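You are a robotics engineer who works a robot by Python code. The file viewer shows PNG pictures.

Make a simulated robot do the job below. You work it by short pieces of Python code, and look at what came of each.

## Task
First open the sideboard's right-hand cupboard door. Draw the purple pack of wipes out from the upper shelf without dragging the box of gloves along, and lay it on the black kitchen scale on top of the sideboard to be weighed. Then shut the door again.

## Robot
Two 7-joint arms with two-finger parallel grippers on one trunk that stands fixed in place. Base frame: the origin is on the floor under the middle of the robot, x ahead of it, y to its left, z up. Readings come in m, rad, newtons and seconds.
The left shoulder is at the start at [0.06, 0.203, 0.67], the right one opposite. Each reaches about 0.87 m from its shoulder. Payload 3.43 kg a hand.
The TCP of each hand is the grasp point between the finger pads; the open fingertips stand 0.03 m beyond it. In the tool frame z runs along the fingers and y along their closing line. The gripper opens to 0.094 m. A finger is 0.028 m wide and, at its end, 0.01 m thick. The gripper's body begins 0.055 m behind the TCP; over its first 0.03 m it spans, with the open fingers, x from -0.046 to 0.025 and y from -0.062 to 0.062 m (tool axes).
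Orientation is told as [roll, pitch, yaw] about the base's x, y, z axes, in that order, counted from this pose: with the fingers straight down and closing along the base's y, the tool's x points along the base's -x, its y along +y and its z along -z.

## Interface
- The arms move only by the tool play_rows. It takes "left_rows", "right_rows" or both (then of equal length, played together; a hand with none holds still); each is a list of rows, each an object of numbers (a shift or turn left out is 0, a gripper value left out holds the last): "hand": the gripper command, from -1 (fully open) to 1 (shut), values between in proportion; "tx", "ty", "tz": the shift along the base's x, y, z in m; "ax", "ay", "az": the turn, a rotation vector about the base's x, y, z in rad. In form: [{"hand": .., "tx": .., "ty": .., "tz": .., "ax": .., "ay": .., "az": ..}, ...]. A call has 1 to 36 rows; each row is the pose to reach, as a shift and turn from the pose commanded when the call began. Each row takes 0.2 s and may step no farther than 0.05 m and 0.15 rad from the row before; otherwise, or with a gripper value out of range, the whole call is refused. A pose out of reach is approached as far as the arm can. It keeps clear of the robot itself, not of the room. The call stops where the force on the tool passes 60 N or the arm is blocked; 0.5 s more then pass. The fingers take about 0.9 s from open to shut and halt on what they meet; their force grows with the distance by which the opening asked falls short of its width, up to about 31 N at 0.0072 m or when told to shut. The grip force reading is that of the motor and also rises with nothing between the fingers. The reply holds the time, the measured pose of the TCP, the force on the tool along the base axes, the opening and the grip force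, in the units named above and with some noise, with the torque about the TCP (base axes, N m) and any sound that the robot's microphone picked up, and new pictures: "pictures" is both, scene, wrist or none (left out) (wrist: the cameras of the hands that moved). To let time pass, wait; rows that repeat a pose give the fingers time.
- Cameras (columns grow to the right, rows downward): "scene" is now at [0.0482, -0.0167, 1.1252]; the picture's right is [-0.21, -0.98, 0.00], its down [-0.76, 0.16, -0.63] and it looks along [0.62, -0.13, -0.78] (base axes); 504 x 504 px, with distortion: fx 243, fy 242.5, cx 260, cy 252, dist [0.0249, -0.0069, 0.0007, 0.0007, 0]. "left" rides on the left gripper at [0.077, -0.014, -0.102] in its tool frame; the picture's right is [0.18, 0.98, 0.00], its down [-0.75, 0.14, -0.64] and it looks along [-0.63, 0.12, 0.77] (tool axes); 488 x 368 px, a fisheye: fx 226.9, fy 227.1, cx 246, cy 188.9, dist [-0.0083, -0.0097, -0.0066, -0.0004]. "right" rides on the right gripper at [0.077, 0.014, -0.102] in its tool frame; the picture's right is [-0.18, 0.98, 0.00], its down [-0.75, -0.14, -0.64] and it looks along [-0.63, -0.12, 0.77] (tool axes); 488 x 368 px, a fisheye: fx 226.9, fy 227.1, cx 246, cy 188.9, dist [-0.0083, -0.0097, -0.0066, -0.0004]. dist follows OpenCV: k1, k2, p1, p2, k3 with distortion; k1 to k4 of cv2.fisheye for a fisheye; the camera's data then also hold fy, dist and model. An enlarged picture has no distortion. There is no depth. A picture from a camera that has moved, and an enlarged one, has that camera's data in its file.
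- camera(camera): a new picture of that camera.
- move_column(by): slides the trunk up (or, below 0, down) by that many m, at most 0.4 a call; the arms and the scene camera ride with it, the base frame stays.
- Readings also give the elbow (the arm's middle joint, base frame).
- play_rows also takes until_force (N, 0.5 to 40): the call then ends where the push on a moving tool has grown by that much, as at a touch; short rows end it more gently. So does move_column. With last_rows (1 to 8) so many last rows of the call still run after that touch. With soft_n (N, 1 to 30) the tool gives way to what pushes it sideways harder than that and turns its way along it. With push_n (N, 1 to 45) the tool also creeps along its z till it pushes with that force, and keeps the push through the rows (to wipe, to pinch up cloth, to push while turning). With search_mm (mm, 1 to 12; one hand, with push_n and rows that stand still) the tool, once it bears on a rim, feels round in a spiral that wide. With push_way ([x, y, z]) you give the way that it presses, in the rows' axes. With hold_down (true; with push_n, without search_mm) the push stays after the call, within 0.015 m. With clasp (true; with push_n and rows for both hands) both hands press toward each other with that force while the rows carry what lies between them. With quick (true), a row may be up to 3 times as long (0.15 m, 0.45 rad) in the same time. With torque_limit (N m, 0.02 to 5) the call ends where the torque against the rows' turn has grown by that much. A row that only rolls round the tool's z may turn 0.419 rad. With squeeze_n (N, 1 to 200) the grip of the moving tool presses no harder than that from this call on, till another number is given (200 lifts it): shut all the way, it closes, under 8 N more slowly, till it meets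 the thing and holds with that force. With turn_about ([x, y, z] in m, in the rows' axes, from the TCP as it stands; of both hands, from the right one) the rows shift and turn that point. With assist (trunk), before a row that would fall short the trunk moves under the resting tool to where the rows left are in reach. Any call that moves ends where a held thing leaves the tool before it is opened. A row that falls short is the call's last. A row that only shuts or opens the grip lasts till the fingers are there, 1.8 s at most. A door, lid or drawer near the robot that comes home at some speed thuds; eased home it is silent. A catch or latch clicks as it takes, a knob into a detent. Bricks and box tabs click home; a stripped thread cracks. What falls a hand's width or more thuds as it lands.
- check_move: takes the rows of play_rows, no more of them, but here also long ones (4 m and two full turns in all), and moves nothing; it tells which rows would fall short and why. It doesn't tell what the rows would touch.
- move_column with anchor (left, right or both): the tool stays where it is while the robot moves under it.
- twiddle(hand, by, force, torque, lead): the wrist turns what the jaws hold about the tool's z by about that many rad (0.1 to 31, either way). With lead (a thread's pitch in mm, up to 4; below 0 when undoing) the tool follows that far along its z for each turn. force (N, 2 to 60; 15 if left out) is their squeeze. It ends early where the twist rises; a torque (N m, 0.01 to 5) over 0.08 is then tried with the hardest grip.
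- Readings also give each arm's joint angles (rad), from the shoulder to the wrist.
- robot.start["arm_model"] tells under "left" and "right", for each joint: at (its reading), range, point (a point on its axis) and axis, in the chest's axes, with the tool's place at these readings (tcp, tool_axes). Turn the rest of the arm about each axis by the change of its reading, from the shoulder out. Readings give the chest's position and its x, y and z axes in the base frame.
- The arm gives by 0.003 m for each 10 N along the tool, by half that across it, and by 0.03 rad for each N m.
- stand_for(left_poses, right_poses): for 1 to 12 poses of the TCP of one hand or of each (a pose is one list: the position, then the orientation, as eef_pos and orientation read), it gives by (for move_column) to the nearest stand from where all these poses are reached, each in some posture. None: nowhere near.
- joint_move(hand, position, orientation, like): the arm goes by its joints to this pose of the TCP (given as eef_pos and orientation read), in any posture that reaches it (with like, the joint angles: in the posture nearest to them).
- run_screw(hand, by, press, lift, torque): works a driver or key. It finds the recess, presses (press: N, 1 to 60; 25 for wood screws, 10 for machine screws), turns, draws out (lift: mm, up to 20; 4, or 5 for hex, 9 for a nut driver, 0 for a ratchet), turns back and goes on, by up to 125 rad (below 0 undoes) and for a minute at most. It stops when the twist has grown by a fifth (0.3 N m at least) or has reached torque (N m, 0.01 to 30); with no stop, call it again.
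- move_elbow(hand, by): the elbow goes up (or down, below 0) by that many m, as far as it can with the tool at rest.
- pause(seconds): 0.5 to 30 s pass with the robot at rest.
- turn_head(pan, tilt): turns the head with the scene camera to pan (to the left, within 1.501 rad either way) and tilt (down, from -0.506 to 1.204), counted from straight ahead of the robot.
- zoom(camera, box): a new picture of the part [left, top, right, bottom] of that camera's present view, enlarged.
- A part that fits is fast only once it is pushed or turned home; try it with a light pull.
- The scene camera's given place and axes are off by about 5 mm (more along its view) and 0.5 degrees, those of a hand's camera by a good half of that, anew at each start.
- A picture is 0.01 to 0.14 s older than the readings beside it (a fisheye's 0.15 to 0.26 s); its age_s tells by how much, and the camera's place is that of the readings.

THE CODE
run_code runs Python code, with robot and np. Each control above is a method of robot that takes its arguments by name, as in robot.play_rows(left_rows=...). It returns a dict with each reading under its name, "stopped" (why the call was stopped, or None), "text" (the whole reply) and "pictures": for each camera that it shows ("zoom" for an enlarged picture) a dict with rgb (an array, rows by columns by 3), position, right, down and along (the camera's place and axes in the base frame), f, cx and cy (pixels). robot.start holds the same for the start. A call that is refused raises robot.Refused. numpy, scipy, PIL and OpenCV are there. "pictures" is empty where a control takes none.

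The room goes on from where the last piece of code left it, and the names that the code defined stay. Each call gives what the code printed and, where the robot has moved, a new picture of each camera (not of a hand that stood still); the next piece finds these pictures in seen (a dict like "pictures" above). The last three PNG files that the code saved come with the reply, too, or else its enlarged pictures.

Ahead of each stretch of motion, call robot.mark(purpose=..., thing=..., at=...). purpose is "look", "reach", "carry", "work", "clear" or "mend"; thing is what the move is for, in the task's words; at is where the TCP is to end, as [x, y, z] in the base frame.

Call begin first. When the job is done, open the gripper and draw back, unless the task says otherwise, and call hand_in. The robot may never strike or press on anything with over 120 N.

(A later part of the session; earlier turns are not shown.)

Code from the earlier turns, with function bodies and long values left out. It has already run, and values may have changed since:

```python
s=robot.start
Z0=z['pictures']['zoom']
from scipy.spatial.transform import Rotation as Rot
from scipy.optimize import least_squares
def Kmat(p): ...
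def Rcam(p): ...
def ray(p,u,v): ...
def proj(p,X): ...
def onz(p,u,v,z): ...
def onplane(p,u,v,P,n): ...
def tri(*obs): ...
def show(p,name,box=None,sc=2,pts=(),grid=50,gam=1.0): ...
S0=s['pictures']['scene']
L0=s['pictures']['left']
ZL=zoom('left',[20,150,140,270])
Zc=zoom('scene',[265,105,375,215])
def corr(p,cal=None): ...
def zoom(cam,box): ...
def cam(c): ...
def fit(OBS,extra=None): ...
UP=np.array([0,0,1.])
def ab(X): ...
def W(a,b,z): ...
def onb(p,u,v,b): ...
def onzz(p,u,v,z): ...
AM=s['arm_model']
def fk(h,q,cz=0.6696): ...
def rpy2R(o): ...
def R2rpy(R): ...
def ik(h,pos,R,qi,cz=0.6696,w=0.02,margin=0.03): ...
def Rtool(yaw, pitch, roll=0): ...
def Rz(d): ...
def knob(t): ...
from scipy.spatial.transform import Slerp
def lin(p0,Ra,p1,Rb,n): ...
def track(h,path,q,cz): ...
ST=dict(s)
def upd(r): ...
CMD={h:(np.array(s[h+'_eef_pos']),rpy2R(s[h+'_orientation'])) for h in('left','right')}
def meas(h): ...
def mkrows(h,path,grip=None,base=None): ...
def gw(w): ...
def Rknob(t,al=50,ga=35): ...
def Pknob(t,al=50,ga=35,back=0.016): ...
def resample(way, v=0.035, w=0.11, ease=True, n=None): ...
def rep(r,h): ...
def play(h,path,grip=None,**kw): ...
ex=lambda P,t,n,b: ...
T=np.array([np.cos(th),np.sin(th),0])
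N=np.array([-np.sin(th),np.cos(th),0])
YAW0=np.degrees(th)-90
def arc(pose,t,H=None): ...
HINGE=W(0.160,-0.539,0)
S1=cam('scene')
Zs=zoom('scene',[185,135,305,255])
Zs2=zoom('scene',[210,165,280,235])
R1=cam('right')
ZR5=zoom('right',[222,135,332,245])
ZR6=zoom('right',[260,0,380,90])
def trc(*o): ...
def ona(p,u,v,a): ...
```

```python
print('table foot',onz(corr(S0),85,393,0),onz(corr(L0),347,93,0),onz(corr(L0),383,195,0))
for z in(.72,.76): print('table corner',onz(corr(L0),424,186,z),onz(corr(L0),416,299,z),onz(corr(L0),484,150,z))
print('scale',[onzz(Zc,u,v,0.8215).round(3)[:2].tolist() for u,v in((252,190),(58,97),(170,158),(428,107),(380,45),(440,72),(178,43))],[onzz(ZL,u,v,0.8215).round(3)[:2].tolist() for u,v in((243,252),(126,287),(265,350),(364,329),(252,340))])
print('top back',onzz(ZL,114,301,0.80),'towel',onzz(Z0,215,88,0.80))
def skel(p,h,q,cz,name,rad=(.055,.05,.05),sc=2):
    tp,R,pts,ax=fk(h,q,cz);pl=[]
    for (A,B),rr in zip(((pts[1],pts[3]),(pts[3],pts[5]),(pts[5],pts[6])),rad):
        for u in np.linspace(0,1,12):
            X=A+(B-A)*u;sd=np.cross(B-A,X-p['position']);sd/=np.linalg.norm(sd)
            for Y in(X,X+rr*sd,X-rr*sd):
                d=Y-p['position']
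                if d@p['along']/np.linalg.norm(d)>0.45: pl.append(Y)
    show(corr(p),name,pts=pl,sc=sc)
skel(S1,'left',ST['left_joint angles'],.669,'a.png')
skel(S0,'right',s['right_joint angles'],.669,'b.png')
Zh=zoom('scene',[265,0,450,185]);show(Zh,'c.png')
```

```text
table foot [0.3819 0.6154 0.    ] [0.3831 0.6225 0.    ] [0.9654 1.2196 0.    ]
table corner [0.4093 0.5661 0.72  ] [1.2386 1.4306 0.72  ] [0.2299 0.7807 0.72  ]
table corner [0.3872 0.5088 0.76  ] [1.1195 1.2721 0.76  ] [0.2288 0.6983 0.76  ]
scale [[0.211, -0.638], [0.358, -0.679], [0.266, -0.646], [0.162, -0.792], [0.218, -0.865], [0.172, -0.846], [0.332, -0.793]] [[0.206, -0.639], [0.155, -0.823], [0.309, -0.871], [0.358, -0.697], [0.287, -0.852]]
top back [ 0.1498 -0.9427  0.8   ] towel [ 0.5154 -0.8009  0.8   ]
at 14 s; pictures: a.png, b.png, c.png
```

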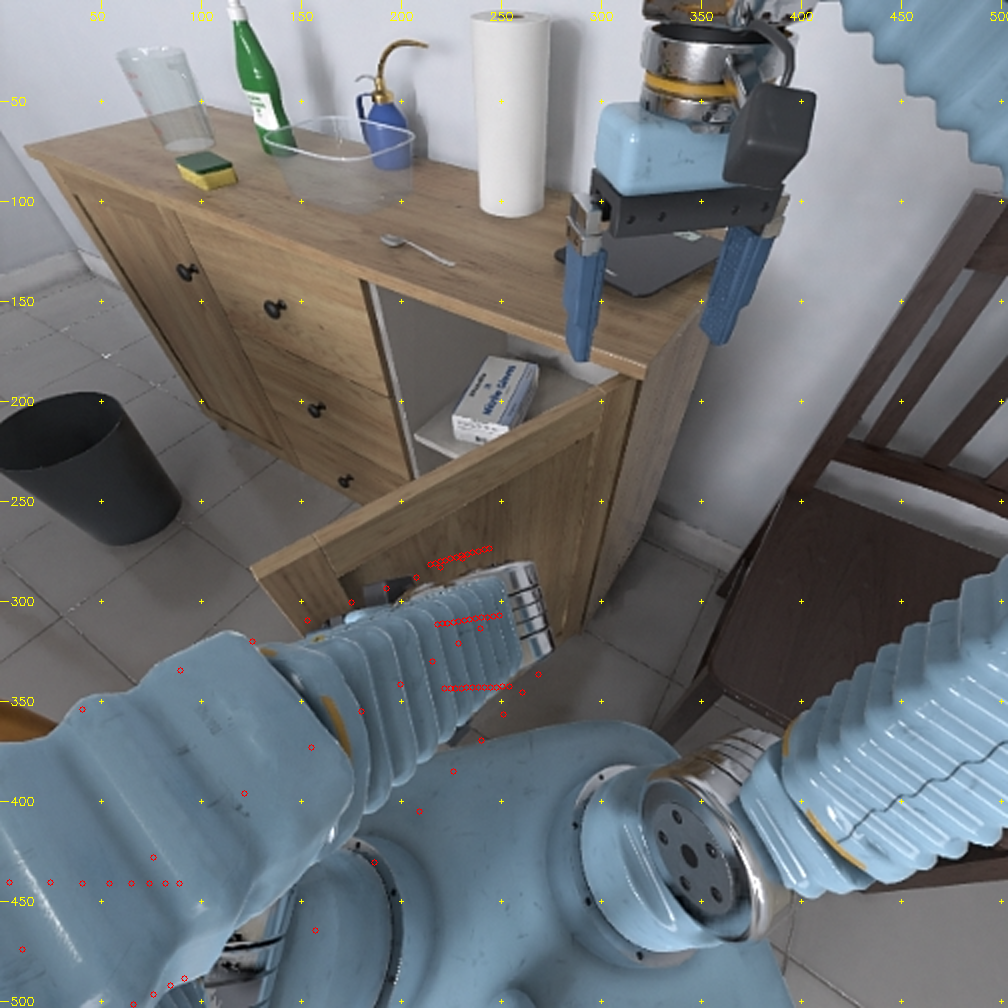

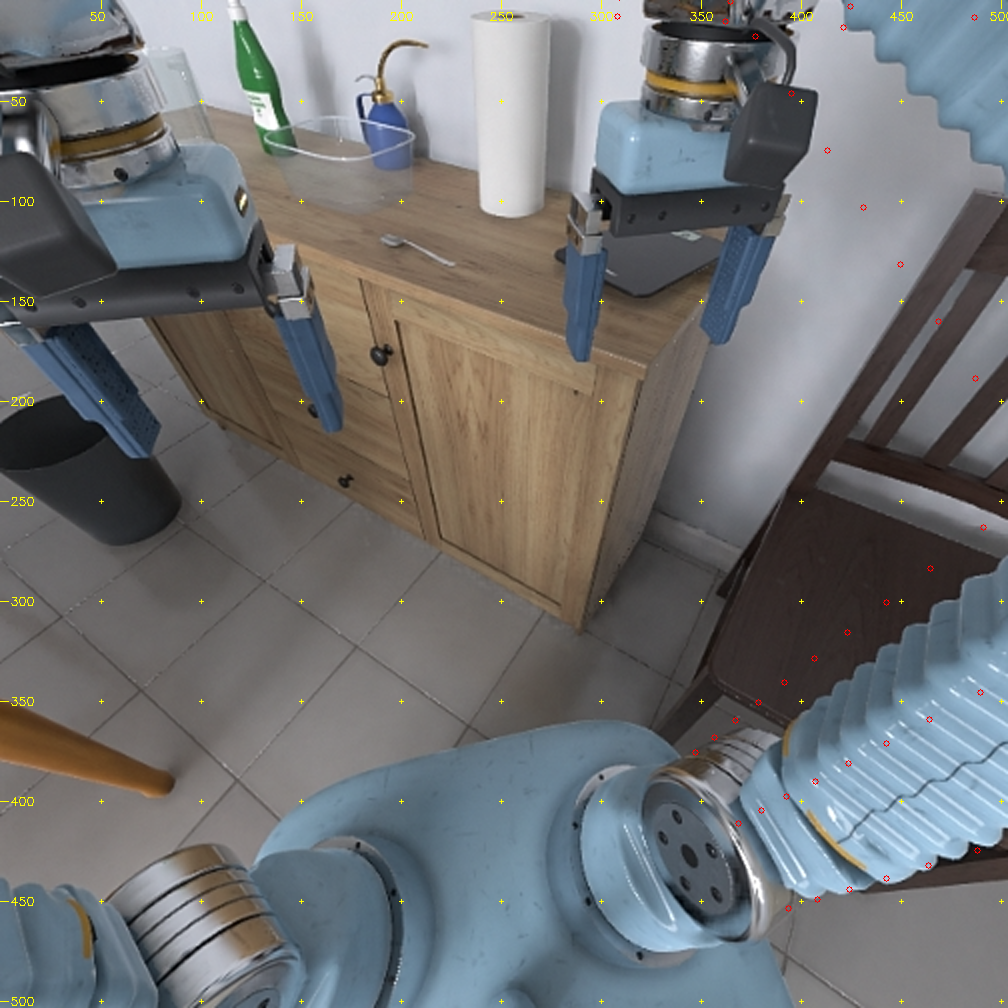

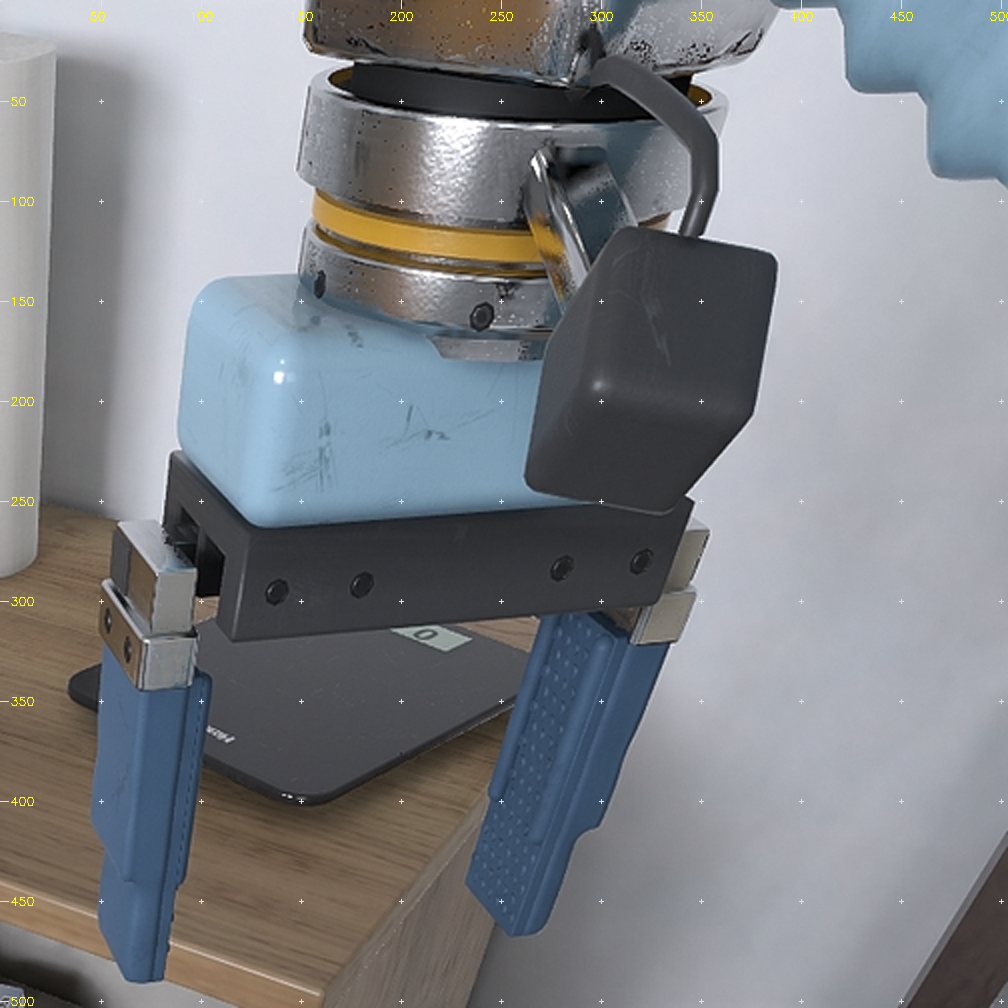

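```python
AB=np.array([T,N,UP])
DOOR=71.3
def sdbox(X,lo,hi):
    c=(np.array(lo)+hi)/2;h=(np.array(hi)-lo)/2;d=np.abs(X-c)-h
    return np.linalg.norm(np.maximum(d,0),axis=1)+np.minimum(d.max(1),0)
def spheres(h,q,cz,wd=0.094):
    tp,R,pts,ax=fk(h,q,cz);Sx,E,Wr=pts[1],pts[3],pts[5]
    u=ax[2]*np.sign(ax[2]@(E-Sx));f=ax[4]*np.sign(ax[4]@(Wr-E))
    L=[];
    for x in np.linspace(0,.32,17): L.append((*(Sx+u*x),.053,0))
    for x in np.linspace(.6,1,7): L.append((*(Sx+(E-Sx)*x),.05+0.02*(x-.6),0))
    for x in np.linspace(0,.30,16): L.append((*(Wr-f*x),.045+0.03*x,1))
    L.append((*Wr,.058,2))
    for x in(.17,.14): L.append((*(tp-R[:,2]*x),.045,2))
    for y in(-.04,0,.04):
        for z in(-.078,-.105): L.append((*(tp+R@[-.01,y,z]),.037,3))
    L.append((*(tp+R@[.082,-.014 if h=='left' else .014,-.112]),.03,3))
    for sg in(-1,1):
        for z in(-.04,-.02,0,.018): L.append((*(tp+R@[0,sg*(wd/2+.005),z]),.014,4))
    return np.array(L)
def dists(L,door=None,other=True):
    door=DOOR if door is None else door
    X=L[:,:3]@AB.T;D=(X-[0.160,-0.539,0])@Rz(door)
    o={'door':np.minimum(sdbox(D,[0,-.019,.075],[.459,0,.774]),sdbox(D,[.41,0,.644],[.446,.034,.679])),
       'top':sdbox(X,[.15,-.95,.775],[1.52,-.527,.801]),
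       'drawers':sdbox(X,[.609,-.95,0],[1.52,-.539,.78]),
       'side':sdbox(X,[.158,-.95,0],[.178,-.558,.78]),
       'shelf':sdbox(X,[.17,-.95,.417],[.61,-.574,.435]),
       'table':sdbox(X,[.63,.08,0],[1.8,.9,.77]),
       'towel':sdbox(X,[.47,-.92,.8],[.6,-.79,1.06])}
    B=L[:,:3]
    if other: o['rhand']=np.minimum(sdbox(B,[.235,-.245,.928],[.385,-.115,1.23]),sdbox(B,[0.03,-.36,.95],[.3,-.19,1.2]))
    return {k:v-L[:,3] for k,v in o.items()}
def clr(h,q,cz,skip=(),**kw):
    L=spheres(h,q,cz);o=dists(L,**kw);best=(9,)
    for k,v in o.items():
        if k in skip: continue
        i=v.argmin()
        if v[i]<best[0]: best=(round(float(v[i]),3),k,int(L[i,4]))
    return best
rng=np.random.default_rng(0);RG=np.array(AM['left']['range'])
def best(h,p,R,cz,n=60,skip=('shelf',),**kw):
    out=[]
    for i in range(n):
        qi=rng.uniform(RG[:,0],RG[:,1]);qi[1]=abs(qi[1]);qi[0]*=.5;qi[3]=rng.uniform(.5,1.5)
        q,e=ik(h,p,R,qi,cz)
        if e<1e-3: out.append((clr(h,q,cz,skip,**kw),q))
    out.sort(key=lambda x:-x[0][0]);return out
for cz in(.67,.58,.5):
    for pitch in(20,30):
        for dy in(0,-12):
            o=best('left',W(.34,-.615,.457),Rtool(YAW0+dy,pitch,180),cz,40)
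            print(cz,pitch,dy,[(c,q.round(2).tolist()) for c,q in o[:1]])
```

```text
0.67 20 0 [((0.012, 'door', 0), [0.26, 1.8, 1.19, 1.34, 0.32, -0.47, 1.05])]
0.67 20 -12 [((0.016, 'door', 0), [0.27, 1.77, 1.19, 1.25, 0.97, -0.25, 0.36])]
0.67 30 0 [((0.003, 'door', 0), [0.19, 1.73, 1.17, 1.3, 0.7, -0.57, 0.81])]
0.67 30 -12 [((0.007, 'door', 0), [0.22, 1.76, 1.25, 1.21, -1.96, 0.47, -2.97])]
0.58 20 0 [((0.018, 'door', 0), [0.19, 1.55, 1.12, 1.43, 0.51, -0.51, 1.14])]
0.58 20 -12 [((0.024, 'door', 0), [0.25, 1.64, 1.27, 1.34, -2.07, 0.37, -2.77])]
0.58 30 0 [((0.008, 'door', 0), [0.16, 1.58, 1.25, 1.36, 0.88, -0.67, 0.74])]
0.58 30 -12 [((0.012, 'door', 0), [0.19, 1.6, 1.29, 1.28, -1.86, 0.57, -2.93])]
0.5 20 0 [((0.019, 'door', 0), [0.14, 1.4, 1.16, 1.44, -2.4, 0.54, -2.1])]
0.5 20 -12 [((0.025, 'door', 0), [0.19, 1.46, 1.25, 1.35, -1.88, 0.41, -2.78])]
0.5 30 0 [((0.006, 'door', 0), [0.07, 1.36, 1.16, 1.35, 1.13, -0.65, 0.74])]
0.5 30 -12 [((0.01, 'door', 0), [0.08, 1.33, 1.1, 1.26, 1.63, -0.48, 0.2])]
at 14 s; pictures: none, as the robot has not moved
```

```python
for cz in(.67,.694):
    for pitch in(15,20,25):
        for dy in(5,-5,-14):
            o=best('left',W(.262-0.05*np.radians(dy),-.695,.846),Rtool(YAW0+dy,pitch,180),cz,25,skip=('shelf','top'),door=73,other=False)
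            print(cz,pitch,dy,[(c,q.round(2).tolist(),clr('left',q,cz,('door','top'))) for c,q in o[:1]])
```

```text
0.67 15 5 [((0.046, 'side', 3), [-1.02, 1.19, -0.83, 0.74, -2.11, -0.34, -0.59], (-0.015, 'rhand', 1))]
0.67 15 -5 [((0.037, 'door', 0), [2.22, -1.19, 2.37, 0.68, -1.84, -0.49, -0.95], (0.008, 'rhand', 1))]
0.67 15 -14 [((-0.003, 'door', 0), [-0.79, 1.23, -0.68, 0.48, 1.29, 0.66, 2.14], (0.045, 'rhand', 1))]
0.67 20 5 [((0.046, 'door', 0), [-0.98, 1.23, -0.85, 0.58, -2.33, -0.49, -0.33], (-0.016, 'rhand', 1))]
0.67 20 -5 [((0.02, 'door', 0), [-0.92, 1.3, -1.13, 0.5, 1.41, 0.69, 2.44], (0.009, 'rhand', 1))]
0.67 20 -14 []
0.67 25 5 []
0.67 25 -5 []
0.67 25 -14 []
0.694 15 5 [((0.046, 'side', 3), [-0.83, 1.09, -0.21, 0.83, -0.28, 0.16, -2.94], (-0.004, 'rhand', 1))]
0.694 15 -5 [((0.057, 'side', 4), [-0.97, 1.21, -0.86, 0.78, 1.54, 0.49, 2.02], (-0.004, 'rhand', 1))]
0.694 15 -14 [((0.026, 'door', 0), [-0.84, 1.23, -0.8, 0.63, 1.53, 0.66, 1.96], (0.028, 'rhand', 1))]
0.694 20 5 [((0.053, 'side', 3), [2.09, -1.27, 2.11, 0.71, -1.98, -0.47, -0.54], (-0.028, 'rhand', 1))]
0.694 20 -5 [((0.048, 'door', 0), [-0.94, 1.25, -0.95, 0.64, 1.35, 0.6, 2.3], (-0.006, 'rhand', 1))]
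0.694 20 -14 [((0.005, 'door', 0), [-0.83, 1.34, -1.12, 0.43, 1.61, 0.81, 2.23], (0.029, 'rhand', 1))]
0.694 25 5 [((0.05, 'door', 0), [-1.01, 1.36, -1.31, 0.52, 1.26, 0.69, 2.78], (-0.02, 'rhand', 1))]
0.694 25 -5 [((0.019, 'door', 0), [-0.84, 1.28, -0.78, 0.41, 0.93, 0.7, 2.6], (0.007, 'rhand', 1))]
0.694 25 -14 []
at 14 s; pictures: none, as the robot has not moved
```

```python
from scipy.interpolate import CubicSpline
from scipy.spatial.transform import RotationSpline
def spline(way,m=60):
    Ps=np.array([p for p,R in way]);d=np.r_[0,np.cumsum(np.linalg.norm(np.diff(Ps,axis=0),axis=1)+1e-4)]
    cs=CubicSpline(d,Ps,bc_type='natural');sl=Slerp(d,Rot.from_matrix([R for p,R in way]))
    return [(cs(x),sl(x).as_matrix()) for x in np.linspace(0,d[-1],m)]
DOOR=73
G2=meas('left');G3=arc(G2,1.7);qn=np.array(ST['left_joint angles'])
PRE=(W(.365,-.50,.50),Rtool(YAW0-8,20,180))
cands=[]
for qi in([0.4,1.7,1.2,1.7,0.5,-.7,1.0],[0.4,1.5,1.0,1.7,0.5,-.7,1.0],[0.4,1.3,.8,1.7,0.5,-.7,1.0],[0.4,1.9,1.5,1.7,0.5,-.7,1.0]):
    q,e=ik('left',*PRE,np.array(qi),.67);cands.append(q);print(q.round(2),e.round(4),clr('left',q,.67),ab(fk('left',q)[2][3]))
def jl(qa,qb,n=25,**kw):
    return min(clr('left',qa+(qb-qa)*u,.67,**kw)+(round(u,2),) for u in np.linspace(0,1,n))
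for end,dyaw in(((.30,.13,.85),-15),((.38,.17,.86),-35),((.48,.17,.85),-55)):
    way=[G3,(G3[0]-.03*G3[1][:,2]+[0,0,.01],G3[1]),(G3[0]+[-.01,-.015,.10],Rz(-4)@G3[1]),(G3[0]+[.005,.01,.155],Rz(-10)@G3[1]),(np.array(end),Rz(dyaw)@G3[1])]
    pa=resample(spline(way));o=track('left',pa,qn,.67)
    print(end,len(pa),'err %.4f'%max(e for q,e in o),o[-1][0].round(2),[clr('left',q,.67)[0] for q,e in o],robot.check_move(left_rows=mkrows('left',pa,base=G2))['text'])
    for q in cands:
        tr=np.array([fk('left',o[-1][0]+(q-o[-1][0])*u)[0] for u in np.linspace(0,1,21)])
        dv=tr-tr[0];u=dv[-1]/np.linalg.norm(dv[-1]);print('   ',jl(o[-1][0],q),'dev',np.linalg.norm(dv-np.outer(dv@u,u),axis=1).max().round(3),'minz',tr[:,2].min().round(3))
```

```text
[ 0.59  1.59  1.17  1.8   0.53 -0.44  0.89] 0.0 (0.063, 'shelf', 4) [ 0.5047 -0.0123  0.5963]
[ 0.56  1.53  1.11  1.8   0.43 -0.4   1.04] 0.0 (0.063, 'shelf', 4) [ 0.5076 -0.0159  0.6168]
[ 0.54  1.48  1.06  1.8   0.35 -0.38  1.18] 0.0 (0.063, 'shelf', 4) [ 0.5086 -0.0192  0.6325]
[ 0.63  1.69  1.26  1.8   0.64 -0.51  0.66] 0.0 (0.063, 'shelf', 4) [ 0.4963 -0.0081  0.5624]
(0.3, 0.13, 0.85) 9 err 0.0000 [-2.13 -0.07 -0.96  2.11 -0.95  1.85  1.2 ] [0.01, 0.02, 0.025, 0.021, 0.019, 0.01, 0.006, 0.015, 0.02] every row is in reach
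    (-0.061, 'door', 2, np.float64(0.71)) dev 0.283 minz 0.486
    (-0.065, 'door', 2, np.float64(0.71)) dev 0.263 minz 0.487
    (-0.062, 'door', 2, np.float64(0.67)) dev 0.247 minz 0.487
    (-0.059, 'door', 2, np.float64(0.75)) dev 0.314 minz 0.483
(0.38, 0.17, 0.86) 11 err 0.0000 [-2.09 -0.39 -0.95  2.13 -1.3   1.77  0.84] [0.011, 0.022, 0.025, 0.02, 0.015, 0.004, 0.014, 0.026, 0.047, 0.061, 0.068] every row is in reach
    (-0.065, 'door', 2, np.float64(0.67)) dev 0.253 minz 0.5
    (-0.062, 'door', 2, np.float64(0.67)) dev 0.234 minz 0.5
    (-0.065, 'door', 2, np.float64(0.62)) dev 0.219 minz 0.5
    (-0.062, 'door', 2, np.float64(0.71)) dev 0.285 minz 0.5
(0.48, 0.17, 0.85) 15 err 0.0000 [-2.11 -0.5  -1.17  2.03 -1.47  1.42  0.45] [0.01, 0.021, 0.025, 0.02, 0.017, 0.006, 0.009, 0.021, 0.031, 0.046, 0.064, 0.078, 0.079, 0.087, 0.093] every row is in reach
    (-0.063, 'door', 2, np.float64(0.58)) dev 0.205 minz 0.5
    (-0.056, 'door', 2, np.float64(0.58)) dev 0.188 minz 0.5
    (-0.051, 'door', 2, np.float64(0.58)) dev 0.174 minz 0.5
    (-0.067, 'door', 2, np.float64(0.62)) dev 0.233 minz 0.5
at 14 s; pictures: scene
```

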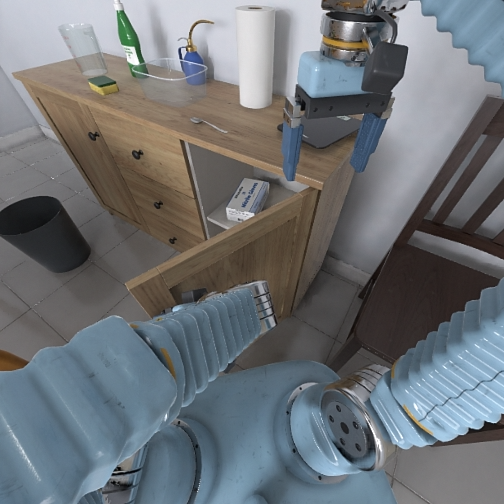

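```python
def ypr(R):
    z=R[:,2];y=np.degrees(np.arctan2(z[1],z[0]));p=np.degrees(np.arcsin(-z[2]));M=Rtool(y,p).T@R
    return np.round([y,p,np.degrees(np.arctan2(M[1,0],M[0,0]))],1)
print(ypr(G3[1]))
ND=Rz(73)@N
def lift(end,R):
    way=[G3,(G3[0]-.03*G3[1][:,2]+.005*ND+[0,0,.01],G3[1]),(G3[0]+.03*ND+[0,-.01,.10],Rz(-3)@G3[1]),(G3[0]+.01*ND+[.0,.025,.17],Rz(-10)@G3[1]),(np.array([.39,.17,.875]),Rz(-32)@G3[1]),(np.array(end),R)]
    return resample(spline(way),v=.038,w=.125)
res=[]
for end in((.56,.17,.80),(.62,.12,.76),(.66,.06,.72)):
  for yw in(-10,-35):
    for roll in(-60,-10,40):
        pa=lift(end,Rtool(yw,32,roll));o=track('left',pa,qn,.67);qe=o[-1][0]
        q=cands[1]
        tr=np.array([fk('left',qe+(q-qe)*u)[0] for u in np.linspace(0,1,21)])
        print(end,yw,roll,len(pa),'err %.3f'%max(e for q_,e in o),qe.round(2),min(clr('left',q_,.67) for q_,e in o[1:]),jl(qe,q),'len',np.linalg.norm(np.diff(tr,axis=0),axis=1).sum().round(2))
```

```text
[64.7 39.6 49.4]
(0.56, 0.17, 0.8) -10 -60 24 err 0.000 [-2.11 -0.74 -1.33  2.05 -1.75  1.06  2.11] (0.021, 'door', 4) (-0.032, 'door', 3, np.float64(0.79)) len 0.82
(0.56, 0.17, 0.8) -10 -10 18 err 0.000 [-2.13 -0.81 -1.3   2.05 -1.78  1.13  1.22] (0.02, 'door', 4) (-0.034, 'door', 3, np.float64(0.79)) len 0.85
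(0.56, 0.17, 0.8) -10 40 17 err 0.000 [-2.14 -0.83 -1.29  2.05 -1.79  1.15  0.34] (0.021, 'door', 4) (-0.031, 'door', 3, np.float64(0.83)) len 0.86
(0.56, 0.17, 0.8) -35 -60 23 err 0.000 [-2.08 -1.02 -1.2   1.94 -1.47  1.01  1.44] (0.02, 'door', 4) (-0.039, 'door', 3, np.float64(0.75)) len 0.96
(0.56, 0.17, 0.8) -35 -10 20 err 0.000 [-2.12 -1.11 -1.14  1.94 -1.54  1.12  0.57] (0.022, 'door', 4) (-0.037, 'door', 3, np.float64(0.79)) len 1.01
(0.56, 0.17, 0.8) -35 40 21 err 0.000 [-2.13 -1.13 -1.13  1.94 -1.56  1.15 -0.3 ] (0.022, 'door', 4) (-0.034, 'door', 3, np.float64(0.79)) len 1.03
(0.62, 0.12, 0.76) -10 -60 24 err 0.059 [-2.22 -0.9  -1.44  1.99 -1.94  1.09  2.18] (0.021, 'door', 4) (-0.035, 'door', 3, np.float64(0.75)) len 0.94
(0.62, 0.12, 0.76) -10 -10 19 err 0.056 [-2.22 -0.8  -1.51  1.99 -1.89  1.    1.34] (0.022, 'door', 4) (-0.037, 'door', 3, np.float64(0.79)) len 0.9
(0.62, 0.12, 0.76) -10 40 19 err 0.058 [-2.22 -0.94 -1.41  2.   -1.96  1.13  0.41] (0.022, 'door', 4) (-0.038, 'door', 3, np.float64(0.54)) len 0.95
(0.62, 0.12, 0.76) -35 -60 23 err 0.013 [-2.22 -0.89 -1.53  1.86 -1.51  0.73  1.5 ] (0.02, 'door', 4) (-0.039, 'door', 3, np.float64(0.62)) len 0.99
(0.62, 0.12, 0.76) -35 -10 20 err 0.013 [-2.22 -0.89 -1.53  1.86 -1.51  0.73  0.63] (0.022, 'door', 4) (-0.039, 'door', 3, np.float64(0.67)) len 0.99
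(0.62, 0.12, 0.76) -35 40 21 err 0.013 [-2.22 -0.89 -1.53  1.86 -1.51  0.73 -0.24] (0.022, 'door', 4) (-0.038, 'door', 3, np.float64(0.71)) len 0.99
(0.66, 0.06, 0.72) -10 -60 24 err 0.126 [-2.22 -0.98 -1.53  2.01 -2.02  1.03  2.24] (0.021, 'door', 4) (-0.036, 'door', 3, np.float64(0.71)) len 0.98
(0.66, 0.06, 0.72) -10 -10 21 err 0.138 [-2.22 -0.73 -1.71  2.   -1.96  0.81  1.54] (0.022, 'door', 4) (-0.039, 'door', 3, np.float64(0.71)) len 0.9
(0.66, 0.06, 0.72) -10 40 21 err 0.144 [-2.22 -1.13 -1.44  2.   -2.1   1.2   0.47] (0.022, 'door', 4) (-0.039, 'door', 3, np.float64(0.79)) len 1.06
(0.66, 0.06, 0.72) -35 -60 23 err 0.095 [-2.22 -0.8  -1.76  1.93 -1.65  0.42  1.72] (0.02, 'door', 4) (-0.015, 'door', 3, np.float64(0.67)) len 0.95
(0.66, 0.06, 0.72) -35 -10 21 err 0.106 [-2.22 -0.94 -1.65  1.86 -1.73  0.63  0.86] (0.018, 'table', 1) (-0.023, 'door', 3, np.float64(0.71)) len 1.05
(0.66, 0.06, 0.72) -35 40 21 err 0.106 [-2.22 -1.15 -1.46  1.86 -1.83  0.86 -0.08] (0.017, 'table', 1) (-0.034, 'door', 3, np.float64(0.71)) len 1.14
at 14 s; pictures: none, as the robot has not moved
```

```python
from scipy.optimize import minimize
import time
def mind(q,cz=.67,skip=(),**kw):
    o=dists(spheres('left',q,cz),**kw);return min(v.min() for k,v in o.items() if k not in skip)
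def via(qa,qb,need=.035,n=10,**kw):
    def f(qm):
        qs=[qa+(qm-qa)*u for u in np.linspace(0,1,n+1)]+[qm+(qb-qm)*u for u in np.linspace(0,1,n+1)[1:]]
        tr=np.array([fk('left',q)[0] for q in qs])
        return np.r_[[30*max(0,need-mind(q,**kw)) for q in qs[1:-1]],np.diff(tr,axis=0).ravel()*3,(qm-(qa+qb)/2)*.15]
    q0_=(qa+qb)/2+[.4,-.2,0,0,0,0,0]
    return least_squares(f,q0_,max_nfev=25,diff_step=1e-3).x
def info(qa,qb):
    tr=np.array([fk('left',qa+(qb-qa)*u)[0] for u in np.linspace(0,1,21)])
    dv=tr-tr[0];u=dv[-1]/np.linalg.norm(dv[-1])
    return jl(qa,qb),'dev',np.linalg.norm(dv-np.outer(dv@u,u),axis=1).max().round(3),'len',np.linalg.norm(np.diff(tr,axis=0),axis=1).sum().round(2),tr[::5].round(2).tolist()
def lift2(pitch,endp,yaw=58):
    way=[G3,(G3[0]-.03*G3[1][:,2]+.005*ND+[0,0,.01],G3[1]),(G3[0]+.03*ND+[0,-.005,.10],Rtool(62,(39.6+pitch)/2,49)),(np.array(endp),Rtool(yaw,pitch,49))]
    return resample(spline(way),v=.03,w=.1)
t0=time.time()
for pitch,endp in((38,(.275,.11,.85)),(24,(.285,.125,.855))):
    pa=lift2(pitch,endp);o=track('left',pa,qn,.67);qe=o[-1][0]
    print(len(pa),qe.round(2),[clr('left',q,.67)[0] for q,e in o],robot.check_move(left_rows=mkrows('left',pa,base=G2))['text'])
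    qm=via(qe,cands[1]);print(qm.round(2),time.time()-t0);print(info(qe,qm));print(info(qm,cands[1]))
```

```text
9 [-2.11  0.1  -0.97  2.06 -0.82  1.87  1.28] [0.01, 0.02, 0.026, 0.032, 0.027, 0.026, 0.013, 0.016, 0.021] every row is in reach
[-0.31  0.28  0.25  1.24 -0.35  1.65  1.96] 2.6740496158599854
((0.021, 'door', 4, np.float64(0.0)), 'dev', np.float64(0.035), 'len', np.float64(0.22), [[0.27, 0.11, 0.85], [0.31, 0.09, 0.86], [0.36, 0.08, 0.87], [0.41, 0.09, 0.88], [0.48, 0.12, 0.89]])
((0.057, 'top', 3, np.float64(0.38)), 'dev', np.float64(0.068), 'len', np.float64(0.51), [[0.48, 0.12, 0.89], [0.55, -0.01, 0.74], [0.58, -0.1, 0.63], [0.6, -0.12, 0.56], [0.61, -0.09, 0.5]])
10 [-2.12  0.16 -1.01  2.15 -0.98  1.89  1.29] [0.01, 0.019, 0.025, 0.028, 0.034, 0.024, 0.008, 0.005, 0.018, 0.024] every row is in reach
[ 0.18  0.02  0.82  1.95 -1.69  0.55  2.34] 5.024147272109985
((0.024, 'door', 4, np.float64(0.0)), 'dev', np.float64(0.056), 'len', np.float64(0.3), [[0.29, 0.12, 0.85], [0.38, 0.1, 0.84], [0.45, 0.08, 0.85], [0.51, 0.07, 0.89], [0.54, 0.06, 0.93]])
((0.031, 'top', 4, np.float64(0.46)), 'dev', np.float64(0.058), 'len', np.float64(0.49), [[0.54, 0.06, 0.93], [0.56, -0.02, 0.78], [0.57, -0.08, 0.7], [0.6, -0.09, 0.63], [0.61, -0.09, 0.5]])
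at 14 s; pictures: scene
```

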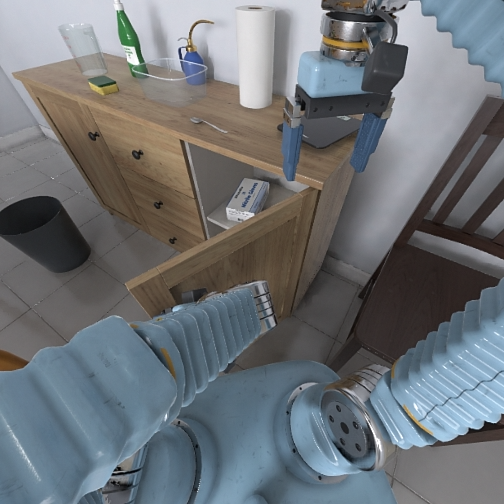

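```python
CMD['left']=G2
robot.mark(purpose='work',thing='right-hand cupboard door (pull open)',at=G3[0].tolist())
r=play('left',[arc(G2,t) for t in(.6,1.2,1.7)],grip=1,until_force=8)
if not r['stopped']:
    pa=lift2(38,(.27,.108,.86))
    robot.mark(purpose='clear',thing='knob of the right-hand cupboard door',at=pa[-1][0].tolist())
    r=play('left',[G3]+pa,grip=gw(0.06))
```

```text
stopped: None | t 15.5
left pos [0.2713, 0.0905, 0.6706] ab [ 0.2555 -0.1285  0.6706] ori [0.741, -0.521, 0.062] F [-1.7, 3.0, -5.2] M [0.08, 0.21, -0.04] w 0.0336 gf 31.3 
  q [-1.88, 0.518, -0.894, 2.358, -0.576, 1.271, 1.506] elbow [0.031, 0.1254, 1.0038] chest [0.0013, -0.0011, 0.669]
left joints allow a turn about the tool's z of [4.712, -0.873]
  err [ 0.0008 -0.0005 -0.0001] [-0.002  0.005  0.002]
stopped: None | t 18.8
left pos [0.2702, 0.1051, 0.8611] ab [ 0.2651 -0.1175  0.8611] ori [0.757, -0.542, -0.062] F [0.3, -0.3, -0.5] M [-0.05, -0.05, 0.01] w 0.0597 gf 0.0 
  q [-1.948, 0.077, -0.773, 2.014, -0.82, 1.927, 1.281] elbow [0.0638, 0.2642, 1.0089] chest [0.0012, -0.0011, 0.6691]
left joints allow a turn about the tool's z of [4.189, -1.745]
  err [ 0.0002 -0.0029  0.0011] [-0.009  0.002 -0.001]
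at 19 s; pictures: scene, left
```

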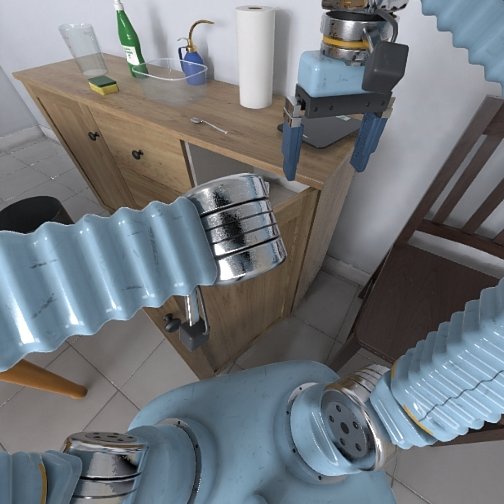

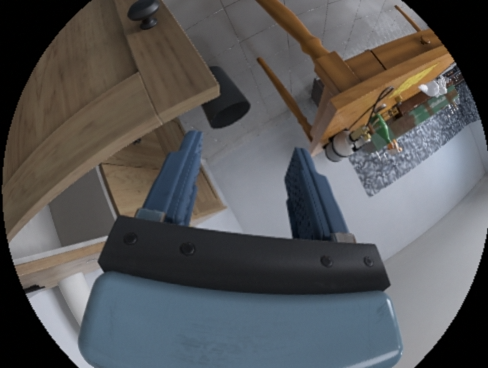

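```python
L2=cam('left')
tip=onzz(L2,218,83,0.774);print(tip,np.degrees(np.arctan2(tip[1]+.539,tip[0]-.16)))
def doorpts(t): return [HINGE+Rz(t)@W(a,b,z) for a,b,z in((.458,0,.774),(.458,-.018,.774),(.458,0,.078),(.428,.0247,.6615))]
show(corr(L2),'a.png',pts=doorpts(73))
qe=np.array(ST['left_joint angles'])
qm=via(qe,cands[1],need=.045);print(qm.round(2));print(info(qe,qm));print(info(qm,cands[1]))
print([clr('left',qe+(qm-qe)*u,.67) for u in np.linspace(0,1,9)])
print([clr('left',qm+(cands[1]-qm)*u,.67) for u in np.linspace(0,1,9)])
print(fk('left',qe,.669)[0],ST['left_eef_pos'])
```

```text
[ 0.304  -0.1049  0.774 ] 71.64580831261625
[0.24 0.21 0.53 1.27 0.63 2.78 0.86]
((0.035, 'door', 4, np.float64(0.04)), 'dev', np.float64(0.034), 'len', np.float64(0.23), [[0.27, 0.11, 0.86], [0.25, 0.12, 0.87], [0.24, 0.13, 0.9], [0.26, 0.17, 0.95], [0.27, 0.25, 1.0]])
((0.043, 'door', 4, np.float64(0.38)), 'dev', np.float64(0.07), 'len', np.float64(0.72), [[0.27, 0.25, 1.0], [0.4, 0.1, 0.86], [0.51, -0.02, 0.73], [0.58, -0.09, 0.6], [0.61, -0.09, 0.5]])
[(0.036, 'door', 4), (0.036, 'door', 4), (0.048, 'door', 4), (0.069, 'door', 4), (0.094, 'door', 4), (0.122, 'door', 4), (0.154, 'door', 4), (0.161, 'door', 0), (0.161, 'door', 0)]
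[(0.161, 'door', 0), (0.136, 'door', 4), (0.068, 'door', 4), (0.043, 'door', 4), (0.051, 'door', 4), (0.062, 'door', 4), (0.074, 'door', 4), (0.087, 'door', 3), (0.063, 'shelf', 4)]
[0.27   0.1058 0.8631] [0.2702, 0.1051, 0.8611]
at 19 s; pictures: a.png
```

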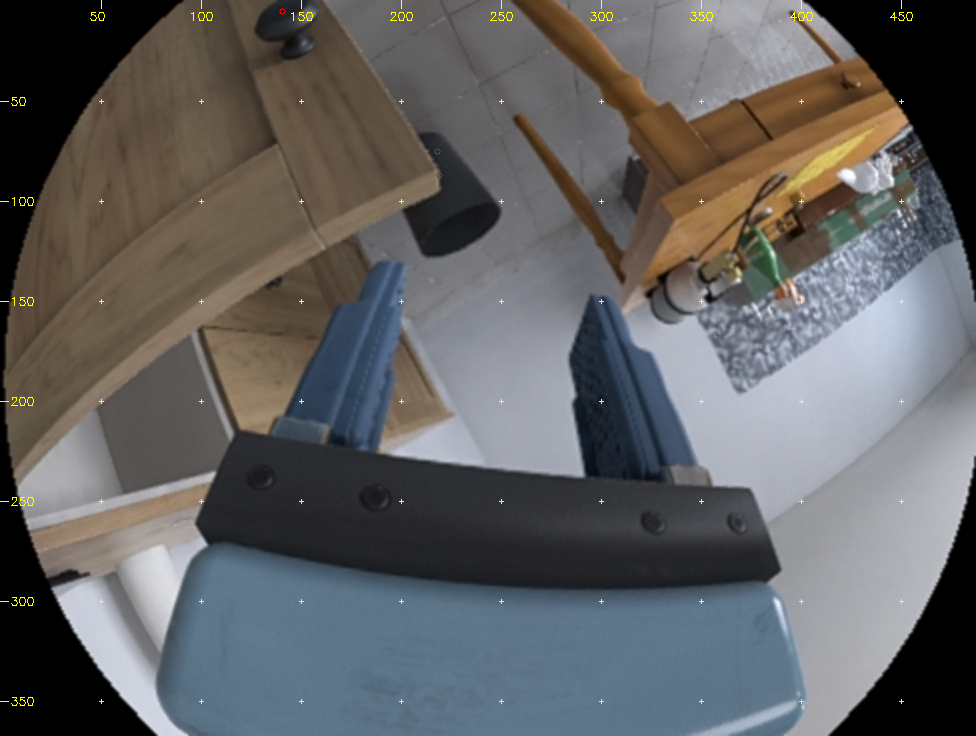

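```python
DOOR=72
def via(qa,qb,qi,need=.045,n=10,**kw):
    d0,d1=mind(qa,**kw),mind(qb,**kw)
    nd=np.minimum(need,np.minimum(d0+.003*np.arange(2*n+1),d1+.003*np.arange(2*n+1)[::-1]))
    def f(qm):
        qs=[qa+(qm-qa)*u for u in np.linspace(0,1,n+1)]+[qm+(qb-qm)*u for u in np.linspace(0,1,n+1)[1:]]
        tr=np.array([fk('left',q)[0] for q in qs])
        return np.r_[[10*max(0,nd[i]-mind(q,**kw)) for i,q in enumerate(qs)],np.diff(tr,axis=0).ravel()*3,(qm-(qa+qb)/2)*.15]
    return least_squares(f,qi,max_nfev=30,bounds=(RG[:,0]+.1,RG[:,1]-.1)).x
qm=via(qe,cands[1],np.array([-0.31,0.28,0.25,1.24,-0.35,1.65,1.96]),need=.06);print(qm.round(2));print(info(qe,qm));print(info(qm,cands[1]))
print([clr('left',qe+(qm-qe)*u,.67) for u in np.linspace(0,1,9)])
print([clr('left',qm+(cands[1]-qm)*u,.67) for u in np.linspace(0,1,9)])
print(ypr(fk('left',qm)[1]),fk('left',qm)[2][[3,5]])
```

```text
[-0.19  0.15  0.44  1.5  -0.49  1.35  1.89]
((0.034, 'rhand', 2, np.float64(0.12)), 'dev', np.float64(0.033), 'len', np.float64(0.22), [[0.27, 0.11, 0.86], [0.31, 0.09, 0.86], [0.36, 0.08, 0.85], [0.42, 0.08, 0.86], [0.48, 0.1, 0.88]])
((0.058, 'top', 4, np.float64(0.33)), 'dev', np.float64(0.078), 'len', np.float64(0.49), [[0.48, 0.1, 0.88], [0.53, -0.02, 0.75], [0.56, -0.1, 0.66], [0.59, -0.12, 0.59], [0.61, -0.09, 0.5]])
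[(0.039, 'door', 4), (0.034, 'rhand', 2), (0.037, 'door', 4), (0.042, 'door', 4), (0.056, 'door', 4), (0.057, 'door', 4), (0.067, 'door', 4), (0.085, 'door', 4), (0.112, 'door', 4)]
[(0.112, 'door', 4), (0.09, 'door', 4), (0.068, 'top', 4), (0.058, 'top', 4), (0.06, 'door', 4), (0.061, 'door', 4), (0.071, 'door', 4), (0.073, 'door', 3), (0.063, 'shelf', 4)]
[-14.3  67.9 -87.1] [[0.1415 0.2884 0.9953]
 [0.4009 0.1198 1.0726]]
at 19 s; pictures: none, as the robot has not moved
```

```python
def jmove(h,q,cz=.6696,pose=None):
    p,R=pose or fk(h,q,cz)[:2]
    R=Rot.from_matrix(R).as_matrix()
    r=upd(robot.joint_move(hand=h,position=[float(x) for x in p],orientation=R2rpy(R).tolist(),like=[float(x) for x in q]))
    CMD[h]=(p,R) if not r['stopped'] else meas(h)
    rep(r,h);print('  dq',(np.array(r[h+'_joint angles'])-q).round(2),'err',(meas(h)[0]-p).round(4));return r
robot.mark(purpose='reach',thing='purple pack of wipes',at=W(.34,-.615,.457).tolist())
r=jmove('left',qm)
qa=np.array(r['left_joint angles']);c=jl(qa,cands[1]);print(c)
if not r['stopped'] and c[0]>.04:
    r=jmove('left',cands[1],pose=PRE)
```

```text
stopped: None | t 22.1
left pos [0.4777, 0.1007, 0.8829] ab [ 0.4083 -0.2677  0.8829] ori [-0.381, -0.02, 1.272] F [-0.3, -0.3, -0.3] M [0.03, -0.01, -0.03] w 0.0597 gf 0.1 
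  q [-0.225, 0.155, 0.4, 1.485, -0.482, 1.36, 1.885] elbow [0.1433, 0.2891, 0.9943] chest [0.0015, -0.0009, 0.6686]
  dq [-0.04  0.   -0.04 -0.02  0.01  0.01 -0.01] err [0.0019 0.     0.0002]
(0.057, 'top', 4, np.float64(0.33))
stopped: None | t 25.2
left pos [0.6122, -0.0934, 0.4998] ab [ 0.3655 -0.4999  0.4998] ori [0.01, 1.221, 2.229] F [0.2, 0.7, 0.5] M [0.01, 0.0, 0.0] w 0.0597 gf 0.1 
  q [0.56, 1.517, 1.107, 1.799, 0.433, -0.403, 1.056] elbow [0.3671, 0.3484, 0.6202] chest [0.0015, -0.0003, 0.6706]
  dq [-0.   -0.01  0.    0.   -0.    0.    0.01] err [ 0.0003  0.0004 -0.0002]
at 25 s; pictures: scene, left
```

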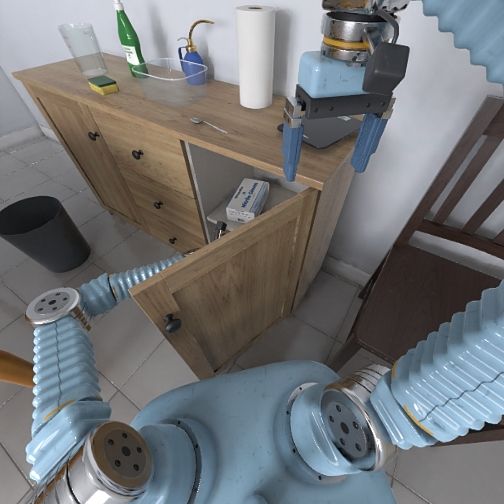

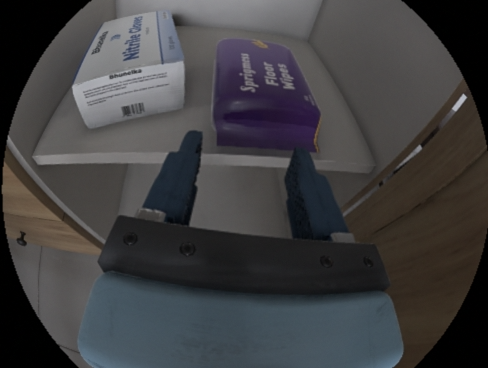

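```python
L3=cam('left');ZP=zoom('left',[185,20,345,180]);ZG=zoom('left',[60,0,240,180]);ZR7=zoom('right',[222,135,332,245])
show(ZP,'a.png',gam=0.6);show(ZG,'b.png',gam=0.7);show(ZR7,'c.png',gam=0.7)
```

```text
at 25 s; pictures: a.png, b.png, c.png
```

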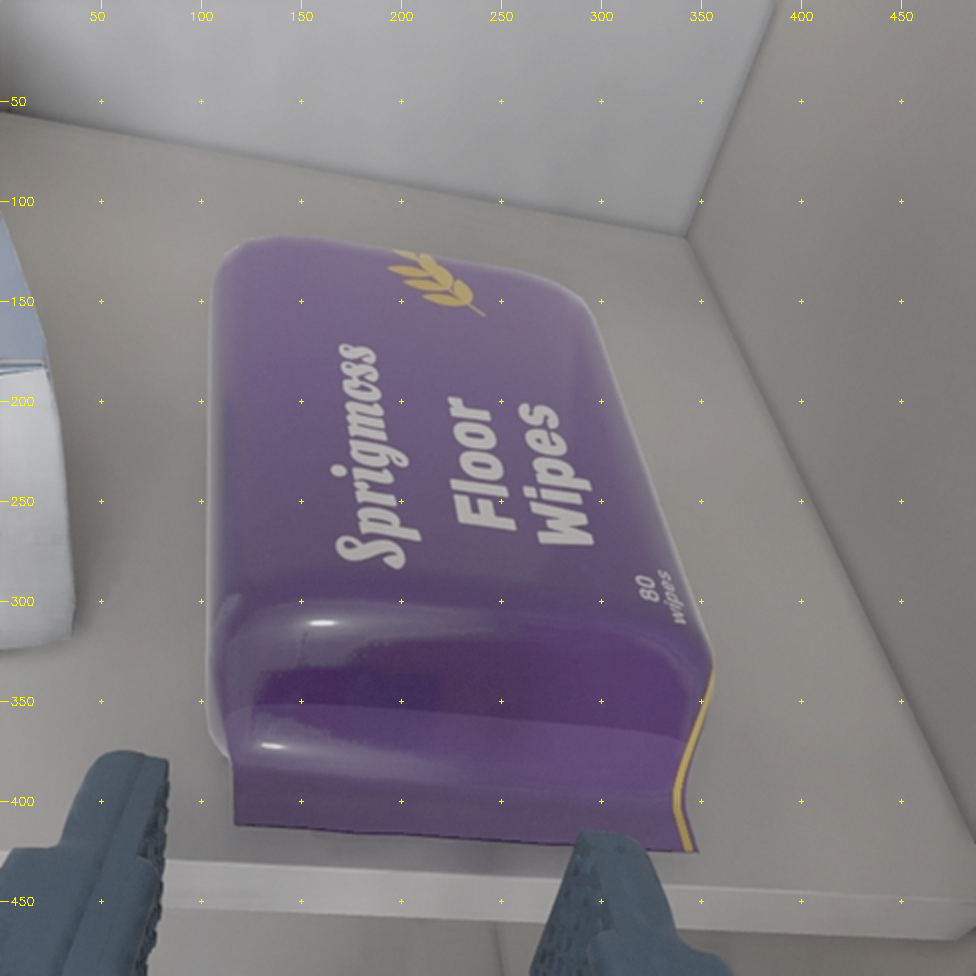

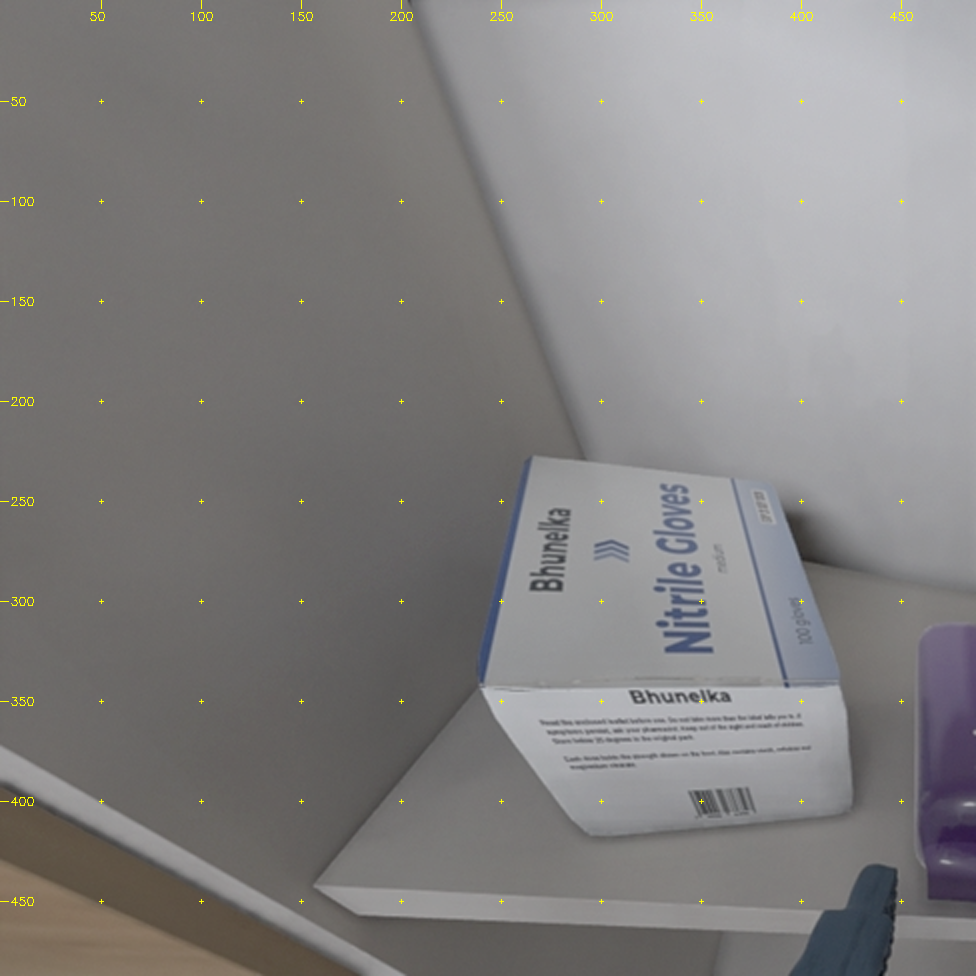

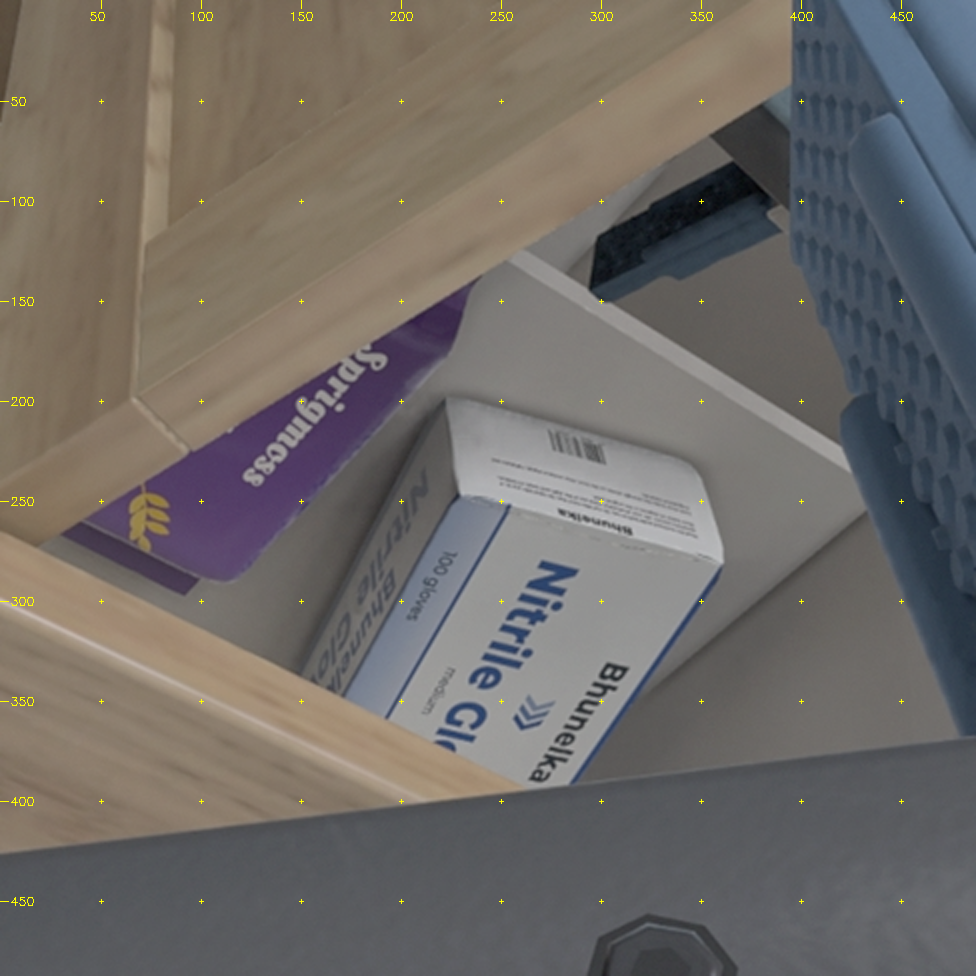

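```python
print('S',trc((ZP,177,275),(ZR7,187,180)))
print('ss',trc((ZP,178,174),(ZR7,126,238)))
print('i dot',trc((ZP,168,234.5),(ZR7,170,204)))
print('wheat',trc((ZP,194,133),(ZR7,84,266)))
print('box',trc((ZG,393,343),(ZR7,254.5,253.5),(Zs2,281,338)),trc((ZG,239.5,342),(ZR7,362,282),(Zs2,116,303)),trc((ZG,295,417),(ZR7,346,233)))
print('shelf FL',trc((ZG,157,442),(Zs,93,343)),trc((ZG,179,456),(Zs,95,355)))
for z in(.432,.436): print('shelf',z,[onzz(ZP,u,v,z).round(4)[:2].tolist() for u,v in((85,429),(280,439),(335,441),(486,450),(343,118))],onzz(ZR7,254,130,z),onzz(ZR7,424,236,z))
for z in(.44,.45,.46,.47): print('seam',z,[onzz(ZP,u,v,z).round(4)[:2].tolist() for u,v in((116,412),(348,426),(115,382),(342,397),(103,350),(356,332),(104,160),(298,160))],'R',[onzz(ZR7,u,v,z).round(4)[:2].tolist() for u,v in((237,140),(231,152),(226,175),(119,288))])
```

```text
S (array([ 0.3559, -0.6162,  0.4853]), [0.0008, 0.0008])
ss (array([ 0.3502, -0.6888,  0.4876]), [0.0001, 0.0001])
i dot (array([ 0.3583, -0.6413,  0.4867]), [0.0007, 0.0007])
wheat (array([ 0.3386, -0.7324,  0.4877]), [0.0001, 0.0001])
box (array([ 0.4381, -0.637 ,  0.4972]), [0.0003, 0.0011, 0.001]) (array([ 0.5304, -0.6107,  0.4984]), [0.001, 0.0008, 0.0016]) (array([ 0.5342, -0.6147,  0.4299]), [0.0004, 0.0004])
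shelf FL (array([ 0.6009, -0.5666,  0.4431]), [0.0003, 0.0003]) (array([ 0.6032, -0.5679,  0.425 ]), [0.0003, 0.0003])
shelf 0.432 [[0.3915, -0.5749], [0.2982, -0.5749], [0.2691, -0.5754], [0.1823, -0.5746], [0.1716, -0.9415]] [ 0.3976 -0.5765  0.432 ] [ 0.592  -0.5779  0.432 ]
shelf 0.436 [[0.3915, -0.5717], [0.3003, -0.5717], [0.2718, -0.5722], [0.1869, -0.5715], [0.1765, -0.9302]] [ 0.3955 -0.5748  0.436 ] [ 0.5887 -0.5762  0.436 ]
seam 0.44 [[0.3781, -0.579], [0.2652, -0.5787], [0.3784, -0.5969], [0.2636, -0.5975], [0.3839, -0.617], [0.2423, -0.6477], [0.3839, -0.7907], [0.2399, -0.8332]] R [[0.3883, -0.5879], [0.3917, -0.5996], [0.4028, -0.6197], [0.4022, -0.7728]]
seam 0.45 [[0.3787, -0.5705], [0.2725, -0.5703], [0.379, -0.5874], [0.271, -0.5879], [0.3843, -0.6063], [0.2509, -0.6352], [0.3843, -0.7698], [0.2487, -0.8099]] R [[0.3832, -0.5833], [0.3865, -0.5948], [0.3974, -0.6145], [0.3968, -0.7652]]
seam 0.46 [[0.3794, -0.562], [0.2797, -0.5618], [0.3797, -0.5778], [0.2784, -0.5783], [0.3846, -0.5956], [0.2595, -0.6227], [0.3846, -0.749], [0.2574, -0.7865]] R [[0.378, -0.5787], [0.3812, -0.59], [0.3919, -0.6094], [0.3914, -0.7576]]
seam 0.47 [[0.3801, -0.5535], [0.287, -0.5533], [0.3804, -0.5683], [0.2857, -0.5688], [0.385, -0.5849], [0.2682, -0.6101], [0.385, -0.7281], [0.2662, -0.7632]] R [[0.3728, -0.5741], [0.376, -0.5852], [0.3865, -0.6043], [0.386, -0.75]]
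at 25 s; pictures: none, as the robot has not moved
```

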